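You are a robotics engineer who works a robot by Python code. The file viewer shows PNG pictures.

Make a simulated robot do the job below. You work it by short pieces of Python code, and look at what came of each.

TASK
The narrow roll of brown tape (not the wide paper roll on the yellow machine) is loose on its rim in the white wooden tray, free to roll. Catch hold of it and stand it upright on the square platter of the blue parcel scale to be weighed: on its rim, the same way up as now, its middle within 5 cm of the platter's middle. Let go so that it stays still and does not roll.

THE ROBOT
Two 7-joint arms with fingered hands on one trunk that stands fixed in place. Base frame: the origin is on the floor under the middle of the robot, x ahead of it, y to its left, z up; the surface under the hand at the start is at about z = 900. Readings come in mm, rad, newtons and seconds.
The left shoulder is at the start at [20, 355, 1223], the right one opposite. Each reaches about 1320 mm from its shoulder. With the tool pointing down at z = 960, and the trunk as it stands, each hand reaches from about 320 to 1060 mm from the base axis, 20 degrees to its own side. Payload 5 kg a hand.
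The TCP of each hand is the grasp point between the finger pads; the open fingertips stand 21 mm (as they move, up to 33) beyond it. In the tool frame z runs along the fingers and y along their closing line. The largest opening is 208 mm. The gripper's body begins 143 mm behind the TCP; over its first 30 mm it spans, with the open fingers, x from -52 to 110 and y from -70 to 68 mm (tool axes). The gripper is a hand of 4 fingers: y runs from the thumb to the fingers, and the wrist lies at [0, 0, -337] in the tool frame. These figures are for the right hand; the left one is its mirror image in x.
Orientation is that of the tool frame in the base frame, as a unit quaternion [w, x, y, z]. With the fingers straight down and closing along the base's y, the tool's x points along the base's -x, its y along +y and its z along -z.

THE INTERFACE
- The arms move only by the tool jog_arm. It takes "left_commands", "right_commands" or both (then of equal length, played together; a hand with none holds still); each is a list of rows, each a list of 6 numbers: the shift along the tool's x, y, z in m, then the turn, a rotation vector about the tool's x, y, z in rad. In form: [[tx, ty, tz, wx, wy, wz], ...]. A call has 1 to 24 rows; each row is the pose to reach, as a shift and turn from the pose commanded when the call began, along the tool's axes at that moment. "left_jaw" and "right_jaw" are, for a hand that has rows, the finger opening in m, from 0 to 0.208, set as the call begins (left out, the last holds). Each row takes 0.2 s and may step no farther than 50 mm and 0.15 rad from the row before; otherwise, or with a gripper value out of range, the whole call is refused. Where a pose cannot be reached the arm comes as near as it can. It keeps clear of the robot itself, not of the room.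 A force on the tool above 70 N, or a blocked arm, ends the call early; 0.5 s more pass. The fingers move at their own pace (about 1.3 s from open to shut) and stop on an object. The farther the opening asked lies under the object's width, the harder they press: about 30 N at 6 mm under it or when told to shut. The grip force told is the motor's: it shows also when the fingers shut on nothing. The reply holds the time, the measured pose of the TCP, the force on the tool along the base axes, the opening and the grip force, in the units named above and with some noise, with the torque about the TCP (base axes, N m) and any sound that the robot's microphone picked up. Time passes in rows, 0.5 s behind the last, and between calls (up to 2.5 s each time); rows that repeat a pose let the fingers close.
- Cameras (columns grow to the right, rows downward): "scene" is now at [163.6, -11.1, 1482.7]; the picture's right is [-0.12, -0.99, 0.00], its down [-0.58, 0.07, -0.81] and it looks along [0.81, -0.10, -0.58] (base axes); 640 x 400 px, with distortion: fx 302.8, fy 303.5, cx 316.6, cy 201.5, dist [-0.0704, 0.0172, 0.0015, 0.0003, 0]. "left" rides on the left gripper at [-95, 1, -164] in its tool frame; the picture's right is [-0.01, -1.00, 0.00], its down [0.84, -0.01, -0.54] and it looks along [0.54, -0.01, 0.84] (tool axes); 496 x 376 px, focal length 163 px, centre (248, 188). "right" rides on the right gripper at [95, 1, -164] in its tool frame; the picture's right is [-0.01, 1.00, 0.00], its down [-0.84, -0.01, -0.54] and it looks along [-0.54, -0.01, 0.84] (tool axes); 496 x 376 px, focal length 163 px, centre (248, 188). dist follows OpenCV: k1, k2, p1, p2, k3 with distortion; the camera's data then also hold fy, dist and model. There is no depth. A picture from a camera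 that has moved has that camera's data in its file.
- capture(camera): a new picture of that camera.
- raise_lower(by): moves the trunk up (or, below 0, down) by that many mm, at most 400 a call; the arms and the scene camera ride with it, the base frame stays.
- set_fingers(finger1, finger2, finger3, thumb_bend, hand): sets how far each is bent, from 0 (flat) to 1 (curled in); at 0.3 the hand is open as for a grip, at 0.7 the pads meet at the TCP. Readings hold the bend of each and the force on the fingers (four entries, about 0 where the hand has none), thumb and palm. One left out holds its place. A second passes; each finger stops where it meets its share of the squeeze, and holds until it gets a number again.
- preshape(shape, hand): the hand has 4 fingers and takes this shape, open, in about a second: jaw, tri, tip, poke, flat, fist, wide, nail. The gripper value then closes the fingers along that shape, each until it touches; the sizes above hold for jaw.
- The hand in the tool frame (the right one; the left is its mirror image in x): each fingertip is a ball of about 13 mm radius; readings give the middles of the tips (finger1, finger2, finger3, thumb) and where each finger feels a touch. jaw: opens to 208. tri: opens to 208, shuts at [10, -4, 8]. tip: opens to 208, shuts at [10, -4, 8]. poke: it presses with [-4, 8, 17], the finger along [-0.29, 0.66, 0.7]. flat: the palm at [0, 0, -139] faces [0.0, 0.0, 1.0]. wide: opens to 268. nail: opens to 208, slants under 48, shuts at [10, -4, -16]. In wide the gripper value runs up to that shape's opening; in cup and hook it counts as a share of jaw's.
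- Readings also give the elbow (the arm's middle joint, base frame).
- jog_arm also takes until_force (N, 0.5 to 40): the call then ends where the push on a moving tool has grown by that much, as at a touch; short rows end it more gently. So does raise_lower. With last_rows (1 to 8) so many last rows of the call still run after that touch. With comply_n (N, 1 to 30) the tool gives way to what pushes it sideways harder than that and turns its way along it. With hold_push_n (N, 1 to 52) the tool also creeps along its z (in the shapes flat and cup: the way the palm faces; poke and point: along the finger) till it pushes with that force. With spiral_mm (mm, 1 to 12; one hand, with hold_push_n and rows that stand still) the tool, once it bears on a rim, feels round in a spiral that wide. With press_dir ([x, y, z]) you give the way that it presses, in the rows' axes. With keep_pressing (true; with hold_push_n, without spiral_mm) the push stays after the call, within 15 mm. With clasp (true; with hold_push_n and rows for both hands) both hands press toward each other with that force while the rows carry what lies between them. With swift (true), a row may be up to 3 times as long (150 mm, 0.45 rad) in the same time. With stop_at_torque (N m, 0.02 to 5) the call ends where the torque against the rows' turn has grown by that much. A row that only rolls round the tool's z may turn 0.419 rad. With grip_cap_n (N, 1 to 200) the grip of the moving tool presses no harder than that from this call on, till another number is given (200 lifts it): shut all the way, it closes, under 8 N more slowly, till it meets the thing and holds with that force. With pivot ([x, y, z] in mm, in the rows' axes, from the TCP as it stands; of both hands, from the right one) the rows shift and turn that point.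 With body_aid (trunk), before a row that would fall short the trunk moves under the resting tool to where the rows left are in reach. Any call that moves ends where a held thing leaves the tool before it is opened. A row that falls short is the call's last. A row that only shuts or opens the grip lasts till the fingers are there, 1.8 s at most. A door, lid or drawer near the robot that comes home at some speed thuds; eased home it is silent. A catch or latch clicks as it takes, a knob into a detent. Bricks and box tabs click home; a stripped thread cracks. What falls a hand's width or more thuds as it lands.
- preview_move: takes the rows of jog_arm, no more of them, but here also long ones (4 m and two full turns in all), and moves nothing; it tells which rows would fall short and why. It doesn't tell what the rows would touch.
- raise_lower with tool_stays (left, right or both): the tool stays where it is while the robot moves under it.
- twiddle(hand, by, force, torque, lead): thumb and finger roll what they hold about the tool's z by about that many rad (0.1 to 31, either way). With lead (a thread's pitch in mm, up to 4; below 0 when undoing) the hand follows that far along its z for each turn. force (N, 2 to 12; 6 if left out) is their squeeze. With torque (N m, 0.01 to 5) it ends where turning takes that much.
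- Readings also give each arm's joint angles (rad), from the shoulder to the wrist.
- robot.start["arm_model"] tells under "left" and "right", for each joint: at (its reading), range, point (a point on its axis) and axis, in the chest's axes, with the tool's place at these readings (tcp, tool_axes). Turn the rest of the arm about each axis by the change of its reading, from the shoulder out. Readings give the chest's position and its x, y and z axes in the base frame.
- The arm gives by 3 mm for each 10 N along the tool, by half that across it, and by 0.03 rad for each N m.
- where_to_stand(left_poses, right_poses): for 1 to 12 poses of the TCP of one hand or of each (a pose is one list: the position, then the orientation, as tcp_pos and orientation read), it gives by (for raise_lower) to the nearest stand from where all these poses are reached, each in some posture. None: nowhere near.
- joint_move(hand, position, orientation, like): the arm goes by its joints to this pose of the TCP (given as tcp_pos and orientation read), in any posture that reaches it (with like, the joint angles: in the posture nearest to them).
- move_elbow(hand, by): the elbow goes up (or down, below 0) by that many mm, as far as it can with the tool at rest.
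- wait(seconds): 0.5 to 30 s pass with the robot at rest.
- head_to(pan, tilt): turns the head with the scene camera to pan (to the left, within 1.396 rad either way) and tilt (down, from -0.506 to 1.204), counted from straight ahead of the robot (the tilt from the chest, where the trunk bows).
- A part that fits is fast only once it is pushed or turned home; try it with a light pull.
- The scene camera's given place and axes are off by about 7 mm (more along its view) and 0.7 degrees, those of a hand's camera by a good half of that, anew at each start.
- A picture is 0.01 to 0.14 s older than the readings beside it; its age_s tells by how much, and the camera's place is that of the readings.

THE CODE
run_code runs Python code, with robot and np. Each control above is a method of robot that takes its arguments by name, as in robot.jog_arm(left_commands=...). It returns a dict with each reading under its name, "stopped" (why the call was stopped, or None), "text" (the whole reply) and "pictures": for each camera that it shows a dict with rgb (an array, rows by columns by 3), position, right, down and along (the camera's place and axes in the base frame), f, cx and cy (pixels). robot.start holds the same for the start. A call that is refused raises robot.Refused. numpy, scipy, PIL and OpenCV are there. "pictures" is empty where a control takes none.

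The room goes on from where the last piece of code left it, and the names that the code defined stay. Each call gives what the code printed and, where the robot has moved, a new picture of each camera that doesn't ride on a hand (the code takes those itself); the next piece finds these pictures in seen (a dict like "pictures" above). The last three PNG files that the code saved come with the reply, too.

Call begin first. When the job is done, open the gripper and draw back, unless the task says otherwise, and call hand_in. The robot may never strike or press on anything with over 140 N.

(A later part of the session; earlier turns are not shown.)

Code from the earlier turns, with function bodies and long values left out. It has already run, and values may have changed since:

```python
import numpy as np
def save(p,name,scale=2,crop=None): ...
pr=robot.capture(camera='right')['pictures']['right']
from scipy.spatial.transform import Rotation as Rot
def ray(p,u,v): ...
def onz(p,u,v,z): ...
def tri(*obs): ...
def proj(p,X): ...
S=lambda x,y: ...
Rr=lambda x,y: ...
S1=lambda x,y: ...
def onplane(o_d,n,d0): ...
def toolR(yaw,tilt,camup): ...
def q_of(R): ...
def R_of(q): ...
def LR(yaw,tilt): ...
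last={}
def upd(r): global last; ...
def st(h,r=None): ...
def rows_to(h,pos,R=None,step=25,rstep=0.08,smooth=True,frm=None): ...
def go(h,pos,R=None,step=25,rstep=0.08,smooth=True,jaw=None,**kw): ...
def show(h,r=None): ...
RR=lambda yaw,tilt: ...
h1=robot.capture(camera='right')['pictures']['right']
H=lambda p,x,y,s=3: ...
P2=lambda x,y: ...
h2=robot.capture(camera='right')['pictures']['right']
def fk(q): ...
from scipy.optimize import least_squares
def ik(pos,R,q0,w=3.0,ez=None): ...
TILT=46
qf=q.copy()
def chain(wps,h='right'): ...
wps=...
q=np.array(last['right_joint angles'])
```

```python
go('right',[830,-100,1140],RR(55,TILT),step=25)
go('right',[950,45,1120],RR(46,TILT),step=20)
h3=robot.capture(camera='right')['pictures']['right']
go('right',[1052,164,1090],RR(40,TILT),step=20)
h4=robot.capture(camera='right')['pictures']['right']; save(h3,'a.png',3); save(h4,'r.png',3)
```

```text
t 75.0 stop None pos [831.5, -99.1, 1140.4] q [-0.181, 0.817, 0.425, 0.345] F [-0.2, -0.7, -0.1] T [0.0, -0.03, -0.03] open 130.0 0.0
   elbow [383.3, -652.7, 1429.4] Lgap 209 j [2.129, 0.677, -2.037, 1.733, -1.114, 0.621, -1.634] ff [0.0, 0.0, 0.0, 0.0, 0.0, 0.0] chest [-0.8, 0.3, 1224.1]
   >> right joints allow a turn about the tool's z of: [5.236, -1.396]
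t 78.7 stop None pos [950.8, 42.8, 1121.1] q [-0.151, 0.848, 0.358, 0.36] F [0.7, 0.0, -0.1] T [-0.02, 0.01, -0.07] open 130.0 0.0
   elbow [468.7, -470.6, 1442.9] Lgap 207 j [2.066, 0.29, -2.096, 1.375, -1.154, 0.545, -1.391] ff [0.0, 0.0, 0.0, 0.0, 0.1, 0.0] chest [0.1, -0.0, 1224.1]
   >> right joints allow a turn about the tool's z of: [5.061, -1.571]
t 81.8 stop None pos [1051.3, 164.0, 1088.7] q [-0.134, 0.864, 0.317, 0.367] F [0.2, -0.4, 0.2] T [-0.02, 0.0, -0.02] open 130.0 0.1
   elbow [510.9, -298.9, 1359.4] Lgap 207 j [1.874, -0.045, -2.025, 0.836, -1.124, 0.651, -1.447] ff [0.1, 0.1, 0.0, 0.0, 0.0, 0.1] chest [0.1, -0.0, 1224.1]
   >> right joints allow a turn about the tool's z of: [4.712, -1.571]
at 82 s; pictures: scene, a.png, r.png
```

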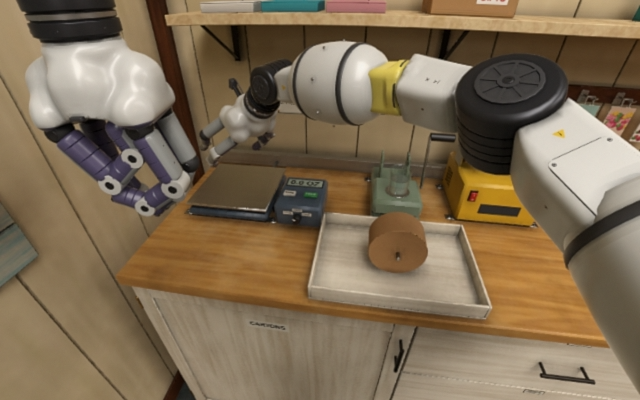

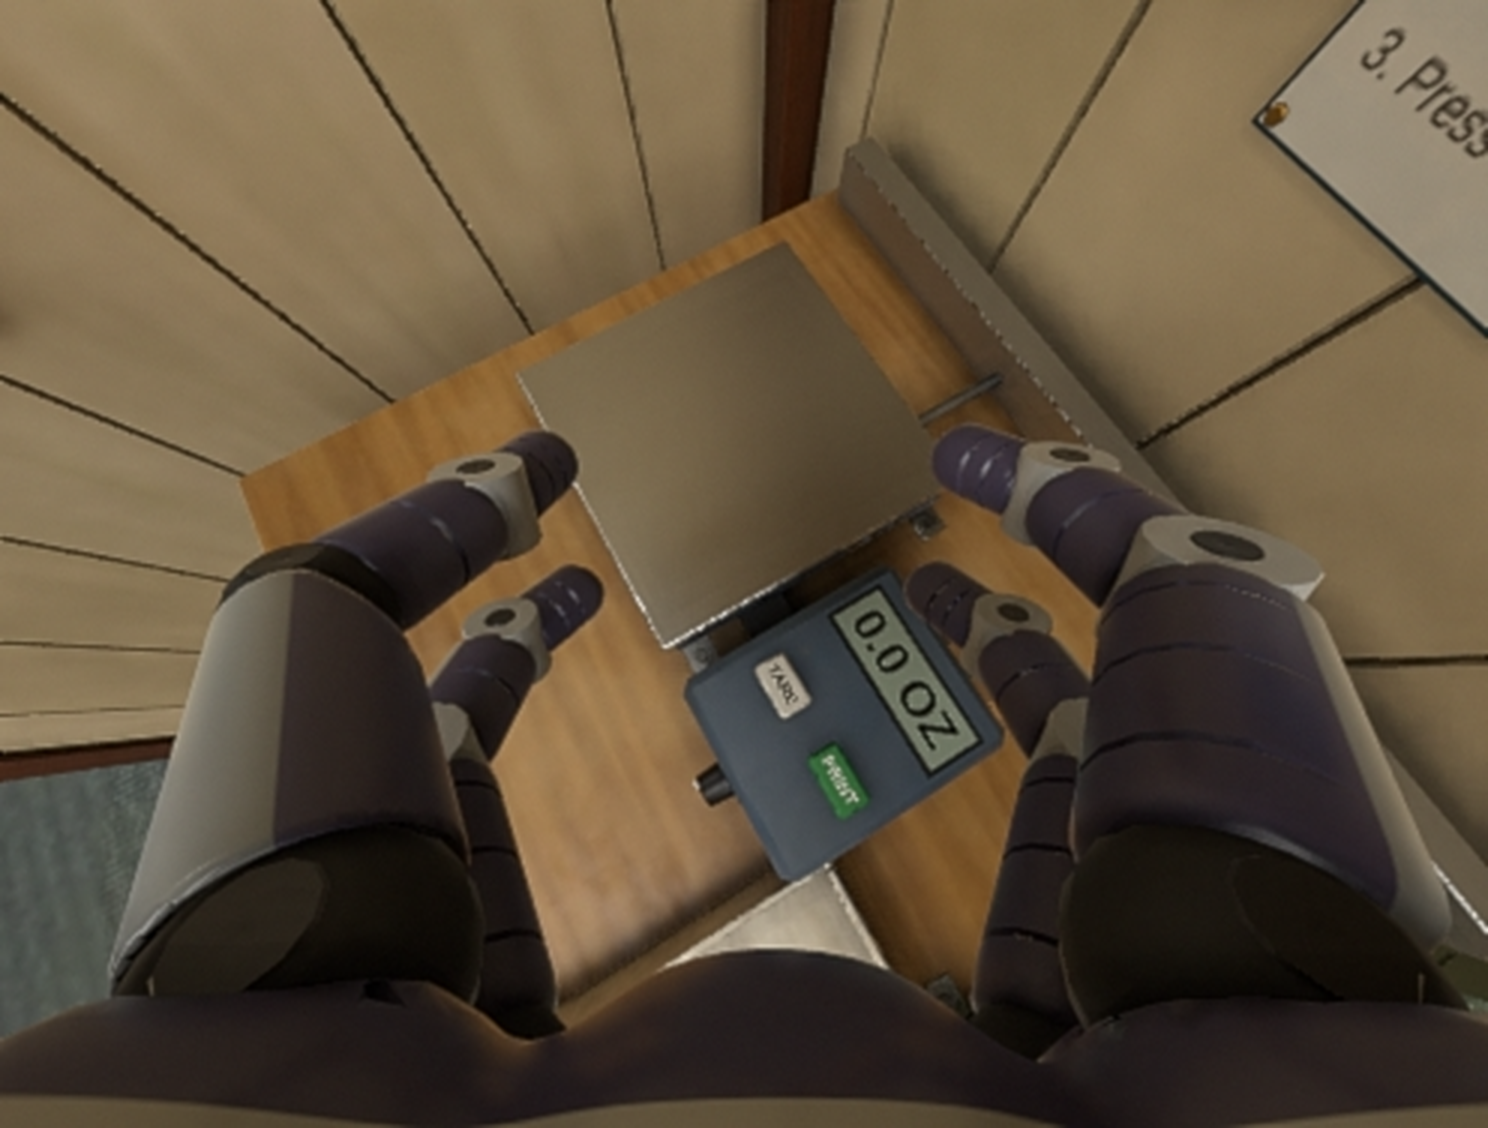

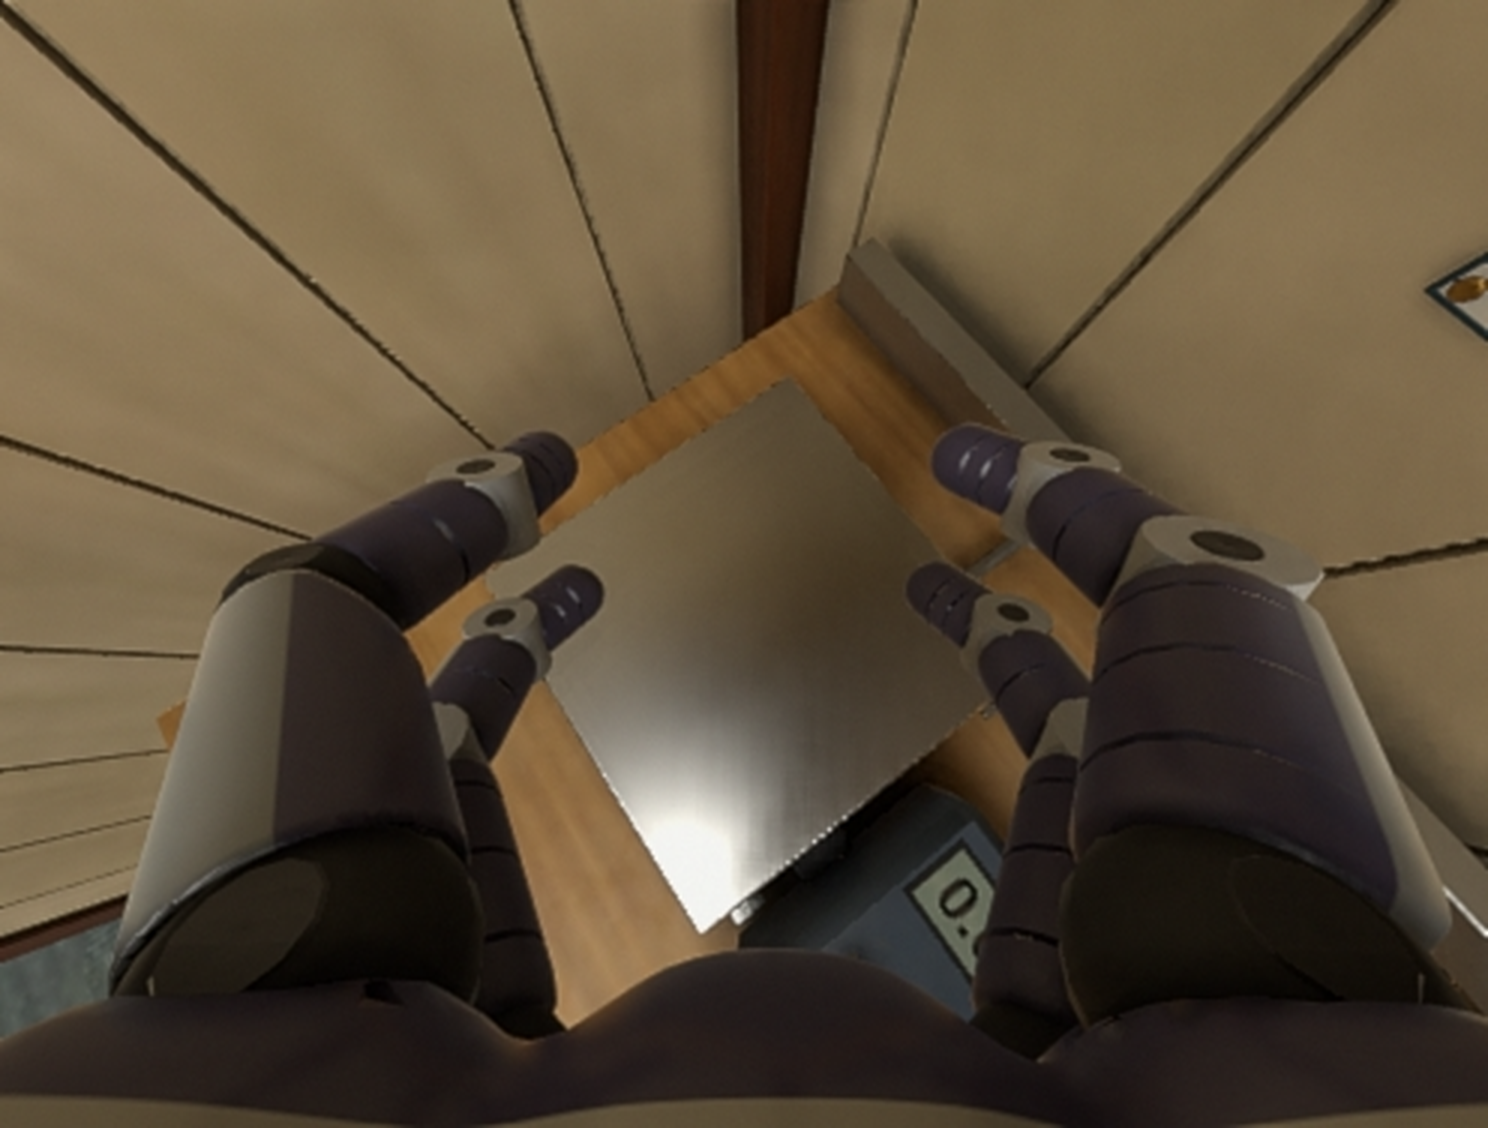

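```python
C=[tri(H(h1,872,152),H(h2,700,408),H(h3,665,648),H(h4,702,935)),tri(P2(775,160),H(h1,1136,146),H(h2,963,311)),tri(P2(312,127),H(h2,856,90),H(h3,785,241),H(h4,788,377)),tri(P2(85,403),H(h2,610,175),H(h3,517,373),H(h4,484,573))]
for c in C: print(c)
PC=np.mean([c[0] for c in C],0); print('platter middle',PC)
go('right',[950,45,1120],RR(46,TILT),step=25)
go('right',[800,-130,1140],RR(60,TILT),step=25)
go('right',[700,-225,1130],RR(75,TILT),step=25,jaw=0.15)
upd(robot.wait(seconds=0.5))
h5=robot.capture(camera='right')['pictures']['right']; save(h5,'a.png',3)
go('right',[669,-339,1090],RR(75,TILT),step=20)
upd(robot.wait(seconds=0.5))
h6=robot.capture(camera='right')['pictures']['right']; save(h6,'r.png',3)
```

```text
(array([888.2,  61.6, 953.7]), [1.0, 0.8, 0.6, 1.1])
(array([1147.4,    6.8,  941. ]), [1.2, 2.1, 2.1])
(array([1206.2,  253.6,  944.2]), [3.5, 3.7, 2.0, 4.2])
(array([953.1, 315.3, 946.4]), [1.7, 2.7, 0.7, 2.1])
platter middle [1048.725  159.325  946.325]
t 84.2 stop None pos [950.1, 45.1, 1121.0] q [-0.152, 0.848, 0.357, 0.36] F [0.1, 1.2, -0.1] T [0.0, 0.01, 0.03] open 130.0 0.1
   elbow [466.2, -467.2, 1442.6] Lgap 206 j [2.068, 0.288, -2.1, 1.377, -1.152, 0.536, -1.388] ff [0.1, 0.1, 0.0, 0.1, 0.0, 0.1] chest [1.7, 0.9, 1223.3]
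   >> right joints allow a turn about the tool's z of: [5.061, -1.571]
t 87.5 stop None pos [799.9, -129.5, 1137.6] q [-0.196, 0.797, 0.458, 0.341] F [-0.1, 0.1, 0.9] T [-0.04, 0.02, 0.01] open 130.1 0.0
   elbow [362.6, -691.8, 1404.8] Lgap 209 j [2.094, 0.78, -1.983, 1.784, -1.063, 0.674, -1.787] ff [0.0, 0.0, 0.1, 0.1, 0.1, 0.0] chest [-0.4, -0.8, 1225.0]
   >> right joints allow a turn about the tool's z of: [5.411, -1.222]
t 89.8 stop None pos [700.5, -226.4, 1131.0] q [-0.235, 0.73, 0.563, 0.309] F [0.0, 0.3, 0.0] T [0.04, -0.02, -0.02] open 147.8 0.1
   elbow [289.4, -773.8, 1342.8] Lgap 210 j [2.03, 1.03, -1.868, 1.868, -0.873, 0.92, -2.227] ff [0.2, 0.1, 0.1, 0.0, 0.0, 0.0] chest [-0.3, 0.4, 1222.2]
   >> right joints allow a turn about the tool's z of: [5.585, -0.873]
t 93.0 stop None pos [669.2, -337.2, 1089.6] q [-0.24, 0.73, 0.56, 0.309] F [-0.9, -1.0, -0.4] T [0.0, -0.04, 0.01] open 147.8 0.0
   elbow [210.8, -824.6, 1292.6] Lgap 207 j [1.981, 1.234, -1.866, 1.888, -0.855, 1.014, -2.391] ff [0.1, 0.0, 0.0, 0.0, 0.0, 0.0] chest [-0.4, -0.6, 1224.2]
   >> right joints allow a turn about the tool's z of: [5.585, -0.698]
at 94 s; pictures: scene, a.png, r.png
```

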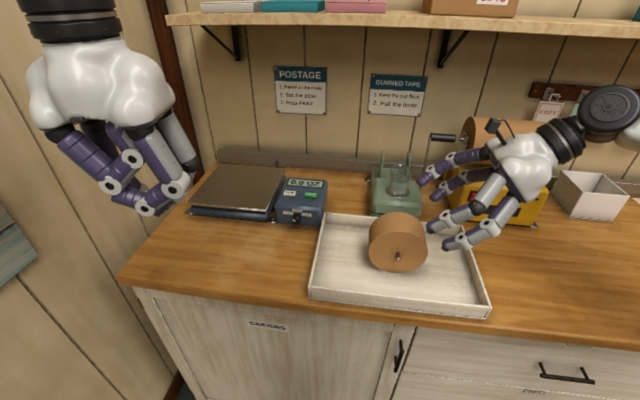

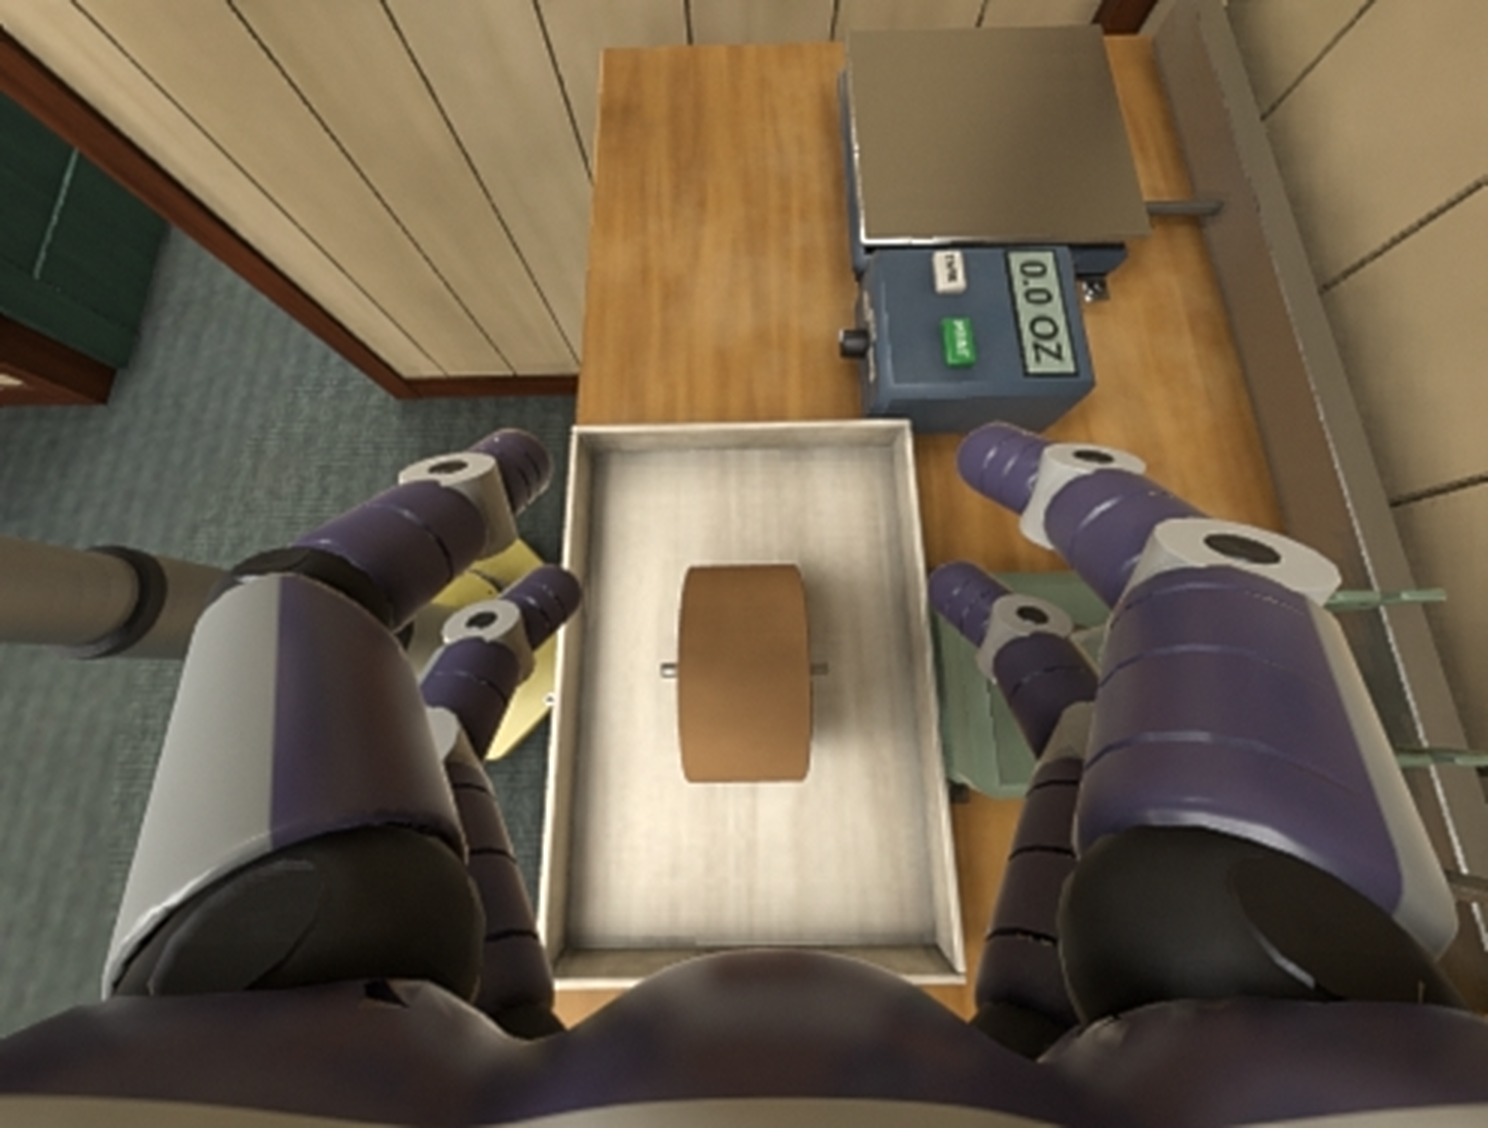

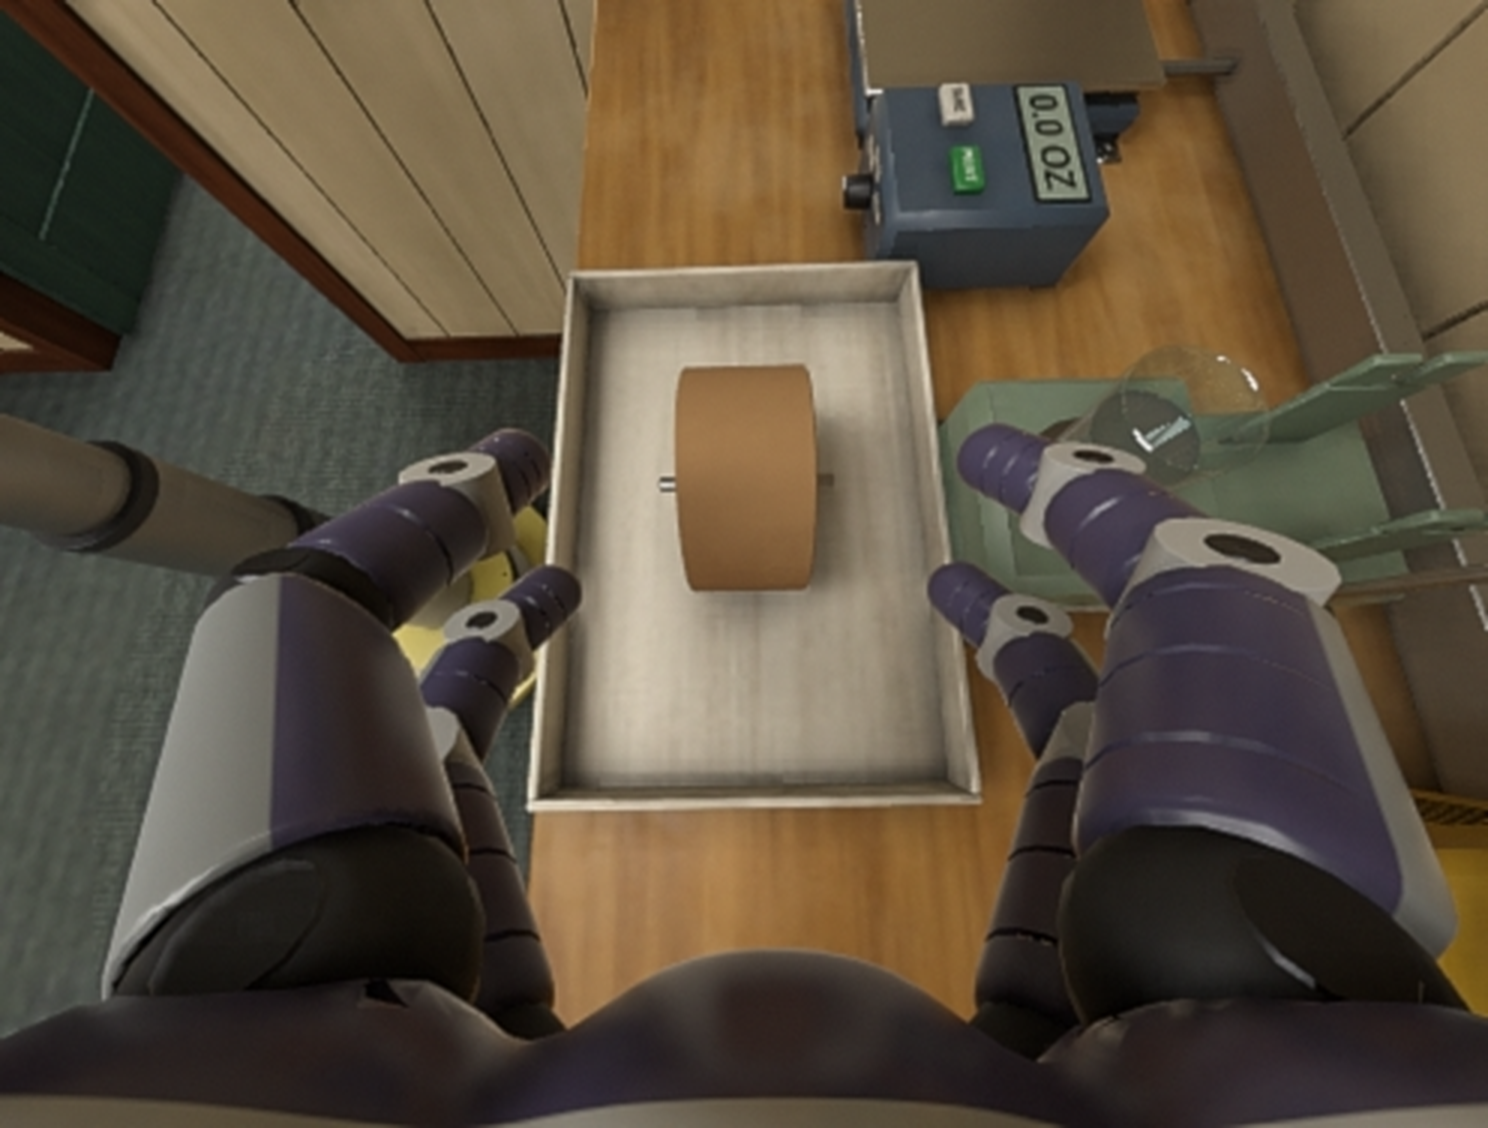

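```python
views={'pr':pr,'h1':h1,'h2':h2,'h3':h3,'h4':h4,'h5':h5,'h6':h6}
f3=lambda x,y:(x/3-.5,y/3-.5)
obs={
 'tipF':{'pr':Rr(532,412)[1:],'h1':f3(695,513),'h5':f3(661,670),'h6':f3(660,485)},
 'tipB':{'h1':f3(834,512),'h2':f3(800,882),'h5':f3(828,668),'h6':f3(834,480)},
 'pFR':{'h1':f3(872,152),'h2':f3(700,408),'h3':f3(665,648),'h4':f3(702,935),'h5':f3(863,241)},
 'pBR':{'h1':f3(1136,146),'h2':f3(963,311),'h5':f3(1151,235),'h6':f3(1167,85)},
 'pBL':{'h2':f3(856,90),'h3':f3(785,241),'h4':f3(788,377),'h5':f3(1098,25)},
 'pFL':{'h2':f3(610,175),'h3':f3(517,373),'h4':f3(484,573),'h5':f3(847,32)},
 'print':{'pr':Rr(828,778)[1:],'h1':f3(954,239),'h2':f3(820,505),'h3':f3(840,780),'h5':f3(959,341),'h6':f3(968,168)},
 'tare':{'pr':Rr(925,792)[1:],'h1':f3(948,175),'h2':f3(787,432),'h3':f3(782,686),'h5':f3(948,271),'h6':f3(956,103)},
 'trBL':{'pr':Rr(760,695)[1:],'h1':f3(908,314),'h2':f3(801,580),'h3':f3(829,864),'h5':f3(910,420),'h6':f3(917,262)},
 'trFL':{'pr':Rr(962,292)[1:],'h1':f3(611,318),'h5':f3(572,427),'h6':f3(569,272)},
 'trBR':{'pr':Rr(129,613)[1:],'h1':f3(938,761),'h5':f3(965,982),'h6':f3(981,802)},
 'trFR':{'pr':Rr(141,155)[1:],'h1':f3(594,763),'h6':f3(529,808)},
 'cFL':{'h2':f3(366,243),'h3':f3(240,480),'h4':f3(156,715),'h5':f3(604,48)},
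}
def corr(p,e):
    A=np.stack([p['right'],p['down'],p['along']],1); A2=A@Rot.from_rotvec(e[3:6]).as_matrix()
    q=dict(p); q['position']=np.array(p['position'])+A@e[:3]; q['right'],q['down'],q['along']=A2.T; return q
names=list(obs)
X0=np.array([tri(*[(views[v],*uv) for v,uv in obs[k].items()])[0] for k in names])
pT,RT=st('right'); ft=np.array(last['right_fingertips']); ftw=pT+ft@RT.T
print('pred tips',((proj(h6,ftw)+.5)*3).round())
ftobs=np.array([f3(997,462),f3(958,592),f3(551,593),f3(514,467)])
def res(x):
    e=x[:6];X=x[6:].reshape(-1,3);out=[e[:3]/3,e[3:]/0.006]
    for k,Xk in zip(names,X):
        for v,uv in obs[k].items(): out.append((proj(corr(views[v],e),Xk)[0]-uv)/0.6)
    out.append(((proj(corr(h6,e),ftw)-ftobs)/1.0).ravel())
    return np.concatenate(out)
s=least_squares(res,np.r_[np.zeros(6),X0.ravel()],loss='soft_l1',x_scale='jac')
E=s.x[:6];X=dict(zip(names,s.x[6:].reshape(-1,3))); print(E.round(4),np.sqrt(np.mean(s.fun**2)))
for k,a in zip(names,X0): print(k,a,X[k].round(1))
RC=(X['tipF']+X['tipB'])/2; ax=X['tipB']-X['tipF']; print('centre',RC,'yaw',np.degrees(np.arctan2(ax[1],ax[0])),np.linalg.norm(ax))
PC=np.mean([X[k] for k in ('pFR','pBR','pBL','pFL')],0); print(PC)
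for p_,cs in [(h5,[(687,566),(799,564),(688,781),(805,780)]),(h6,[(684,367),(806,364),(693,590),(807,588)])]:
    print([onz(corr(p_,E),*f3(*c),RC[2]+14).round(1) for c in cs])
```

```text
pred tips [[976. 457.]
 [946. 590.]
 [544. 590.]
 [509. 466.]]
[-4.7102e+00 -5.9790e-01  3.3864e+00 -1.8000e-03  3.2000e-03 -1.3000e-03] 0.6409527390476129
tipF [ 633.1 -252.8  972.4] [ 630.7 -254.   976.6]
tipB [ 740.6 -284.1  984.6] [ 737.6 -282.2  980.7]
pFR [888.1  61.6 954. ] [885.5  64.5 949.6]
pBR [1140.5    1.4  949.7] [1136.8    3.   947.7]
pBL [1196.7  244.7  956.7] [1195.1  248.7  952. ]
pFL [953.1 309.2 954.1] [950.9 313.8 948.2]
print [912.8 -73.6 982.2] [910.1 -72.6 980.4]
tare [927.9 -10.4 982.7] [925.1  -9.4 980.4]
trBL [ 870.4 -111.4  947.9] [ 867.8 -110.8  946. ]
trFL [600.8 -35.7 939.9] [599.  -41.2 943.8]
trBR [ 773.7 -497.4  939.7] [ 768.7 -493.7  944.8]
trFR [ 501.6 -426.1  939.2] [ 502.  -424.7  944.1]
cFL [716.9 446.  902.2] [713.5 450.6 895.6]
centre [ 684.1262865  -268.07569215  978.66980825] yaw -14.768813706257095 110.65286133214282
[1042.06472864  157.47317877  949.39630271]
[array([ 665.3, -193.1,  992.7]), array([ 737.6, -211.6,  992.7]), array([ 633.9, -322.9,  992.7]), array([ 702.4, -341.2,  992.7])]
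[array([ 665.5, -185.9,  992.7]), array([ 741.5, -205.4,  992.7]), array([ 635.8, -328.9,  992.7]), array([ 699. , -345.4,  992.7])]
at 94 s; pictures: none, as the robot has not moved
```

```python
RG=RR(75.2,TILT); zt=RG[:,2]
G=RC-8*zt; print(G)
go('right',G-110*zt,RG,step=15)
go('right',G-50*zt,RG,step=12,until_force=6)
h7=robot.capture(camera='right')['pictures']['right']; save(h7,'a.png',2)
if not last['stopped']:
    go('right',G,RG,step=10,until_force=6)
upd(robot.wait(seconds=0.5)); show('right')
h8=robot.capture(camera='right')['pictures']['right']; save(h8,'r.png',3)
ps3=robot.capture(camera='scene')['pictures']['scene']; save(ps3,'b.png',6,(330,160,510,300))
```

```text
[ 682.6562681  -273.63948849  984.22707521]
t 95.0 stop None pos [663.1, -351.3, 1060.7] q [-0.24, 0.73, 0.56, 0.309] F [-0.4, 0.0, 0.7] T [0.0, -0.04, -0.02] open 147.8 0.0
   elbow [198.3, -831.1, 1289.0] Lgap 208 j [1.993, 1.26, -1.93, 1.904, -0.852, 0.984, -2.44] ff [0.0, 0.0, 0.0, 0.0, 0.0, 0.1] chest [-0.3, 0.1, 1223.1]
   >> right joints allow a turn about the tool's z of: [5.585, -0.524]
t 98.1 stop None pos [672.8, -308.4, 1020.5] q [-0.24, 0.728, 0.563, 0.31] F [0.2, 1.2, 0.5] T [-0.01, 0.0, -0.03] open 147.8 0.1
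   elbow [227.1, -814.5, 1285.5] Lgap 208 j [1.918, 1.199, -1.932, 1.927, -0.894, 0.876, -2.417] ff [0.1, 0.0, 0.0, 0.0, 0.0, 0.1] chest [-0.3, 0.2, 1223.0]
   >> right joints allow a turn about the tool's z of: [5.76, -0.524]
t 100.9 stop None pos [683.1, -272.4, 983.3] q [-0.234, 0.728, 0.565, 0.31] F [-0.1, -0.8, 0.9] T [-0.01, 0.0, 0.03] open 147.8 0.1
   elbow [259.7, -803.0, 1279.0] Lgap 208 j [1.861, 1.136, -1.941, 1.932, -0.946, 0.789, -2.388] ff [0.1, 0.0, 0.0, 0.1, 0.0, 0.0] chest [-0.2, 0.2, 1223.0]
   >> right joints allow a turn about the tool's z of: [5.76, -0.698]
t 101.4 stop None pos [683.0, -272.4, 983.3] q [-0.234, 0.727, 0.565, 0.31] F [0.3, 0.4, -0.2] T [0.02, 0.0, 0.02] open 147.8 0.1
   elbow [259.7, -803.0, 1279.0] Lgap 211 j [1.861, 1.138, -1.941, 1.932, -0.948, 0.789, -2.386] ff [0.0, 0.1, 0.1, 0.0, 0.0, 0.1] chest [-0.2, 0.2, 1223.0]
at 101 s; pictures: scene, a.png, r.png, b.png
```

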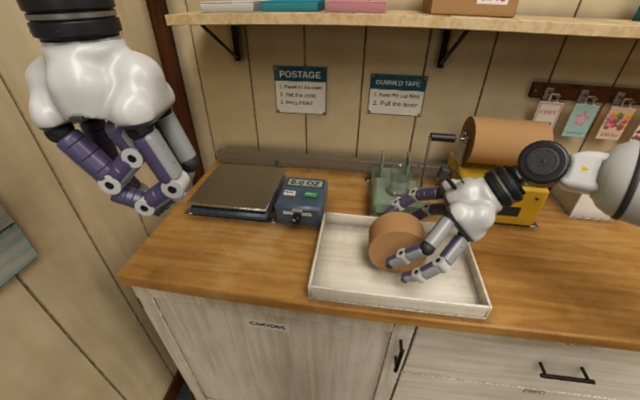

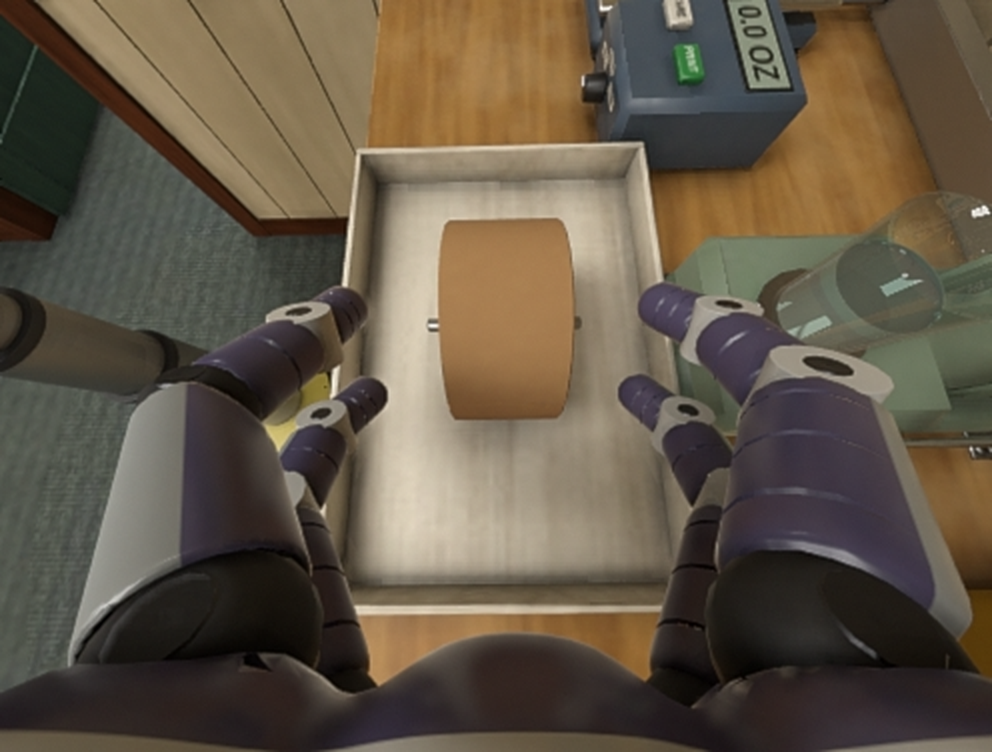

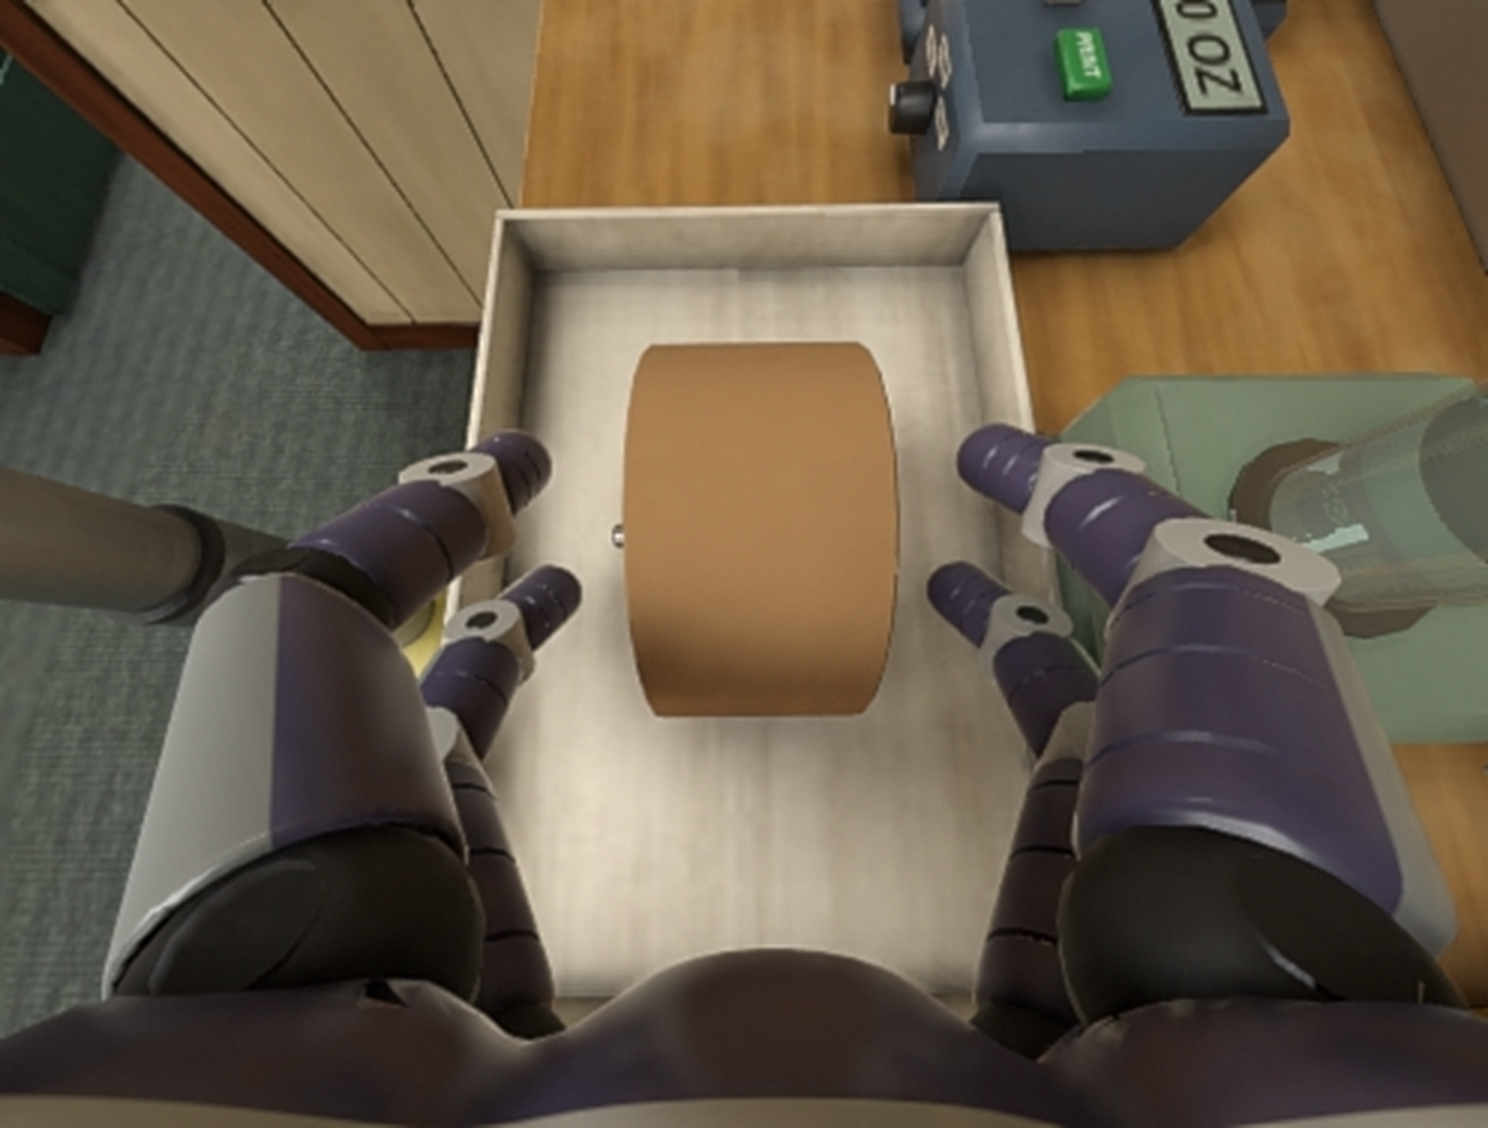

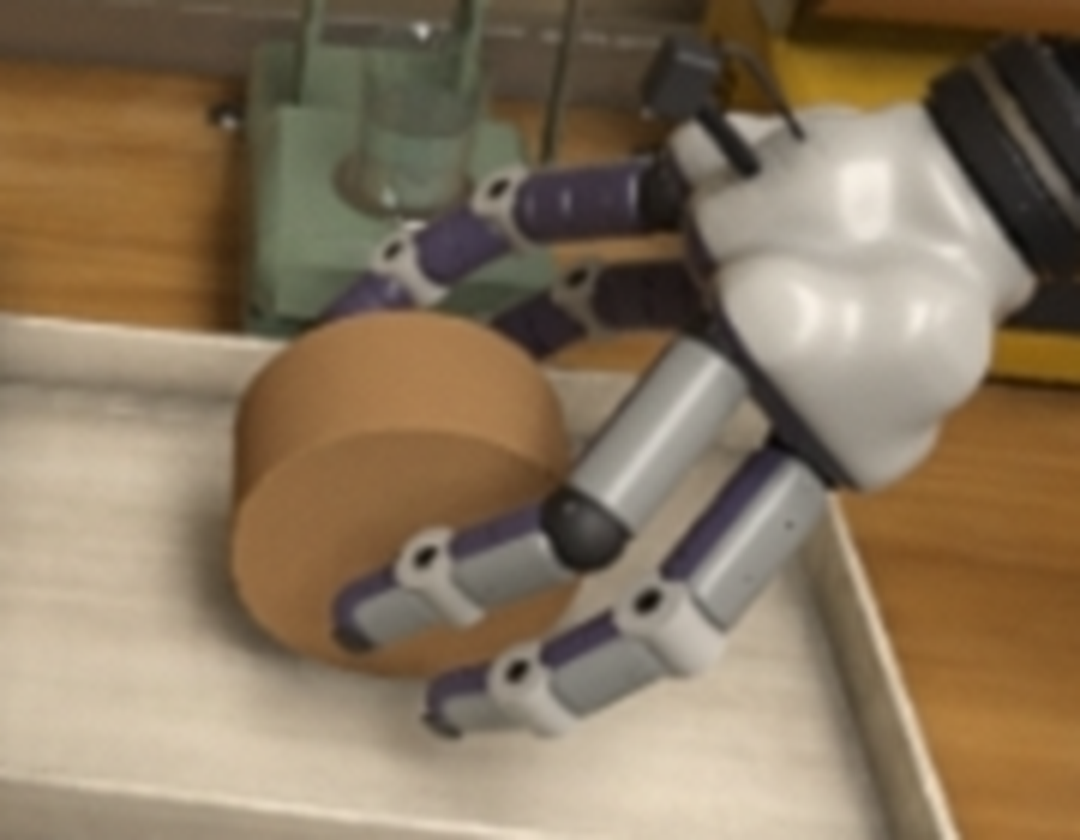

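```python
Z=[0,0,0,0,0,0]
upd(robot.jog_arm(right_commands=[[0,0.001,0,0,0,0]]*4,right_jaw=0.095)); show('right')
ha=robot.capture(camera='right')['pictures']['right']; save(ha,'a.png',2)
upd(robot.jog_arm(right_commands=[Z]*8,right_jaw=0.0,grip_cap_n=6)); show('right'); print(last['right_fingertips'])
upd(robot.jog_arm(right_commands=[Z]*5,right_jaw=0.0,grip_cap_n=30)); show('right'); print(last['right_fingertips'])
h9=robot.capture(camera='right')['pictures']['right']; save(h9,'r.png',3)
ps3=robot.capture(camera='scene')['pictures']['scene']; save(ps3,'b.png',6,(330,160,510,300))
```

```text
t 102.7 stop None pos [684.4, -273.3, 984.0] q [-0.234, 0.728, 0.565, 0.31] F [0.1, -0.1, -0.2] T [0.02, 0.03, 0.04] open 91.1 0.1
   elbow [259.3, -802.6, 1278.6] Lgap 210 j [1.861, 1.136, -1.939, 1.929, -0.946, 0.789, -2.388] ff [0.1, 0.0, 0.0, 0.1, 0.0, 0.0] chest [-0.2, 0.2, 1223.0]
   >> right joints allow a turn about the tool's z of: [5.76, -0.698]
t 105.6 stop None pos [684.5, -273.3, 983.8] q [-0.234, 0.728, 0.565, 0.31] F [0.6, -1.8, 0.3] T [-0.07, 0.01, -0.02] open 69.3 6.1
   elbow [259.3, -802.6, 1278.6] Lgap 209 j [1.861, 1.136, -1.941, 1.93, -0.948, 0.789, -2.388] ff [5.0, 4.9, 4.9, 0.0, 4.8, 0.0] chest [-0.2, 0.2, 1223.0]
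   >> right joints allow a turn about the tool's z of: [5.76, -0.698]
[[29.0, 45.7, 8.0], [-29.0, 45.4, 7.8], [-29.0, -47.3, 7.4], [28.6, -46.5, 8.2]]
t 107.1 stop None pos [684.0, -274.0, 982.7] q [-0.235, 0.727, 0.565, 0.311] F [-0.8, 0.9, -0.2] T [0.01, -0.02, 0.01] open 67.3 30.4
   elbow [259.3, -802.6, 1278.6] Lgap 209 j [1.859, 1.136, -1.939, 1.93, -0.946, 0.787, -2.389] ff [26.1, 26.5, 26.0, 0.1, 27.4, 0.0] chest [-0.2, 0.2, 1223.0]
   >> right joints allow a turn about the tool's z of: [5.76, -0.698]
[[28.7, 45.0, 7.3], [-29.8, 44.1, 8.4], [-29.2, -46.3, 8.4], [29.0, -45.1, 7.8]]
at 107 s; pictures: scene, a.png, r.png, b.png
```

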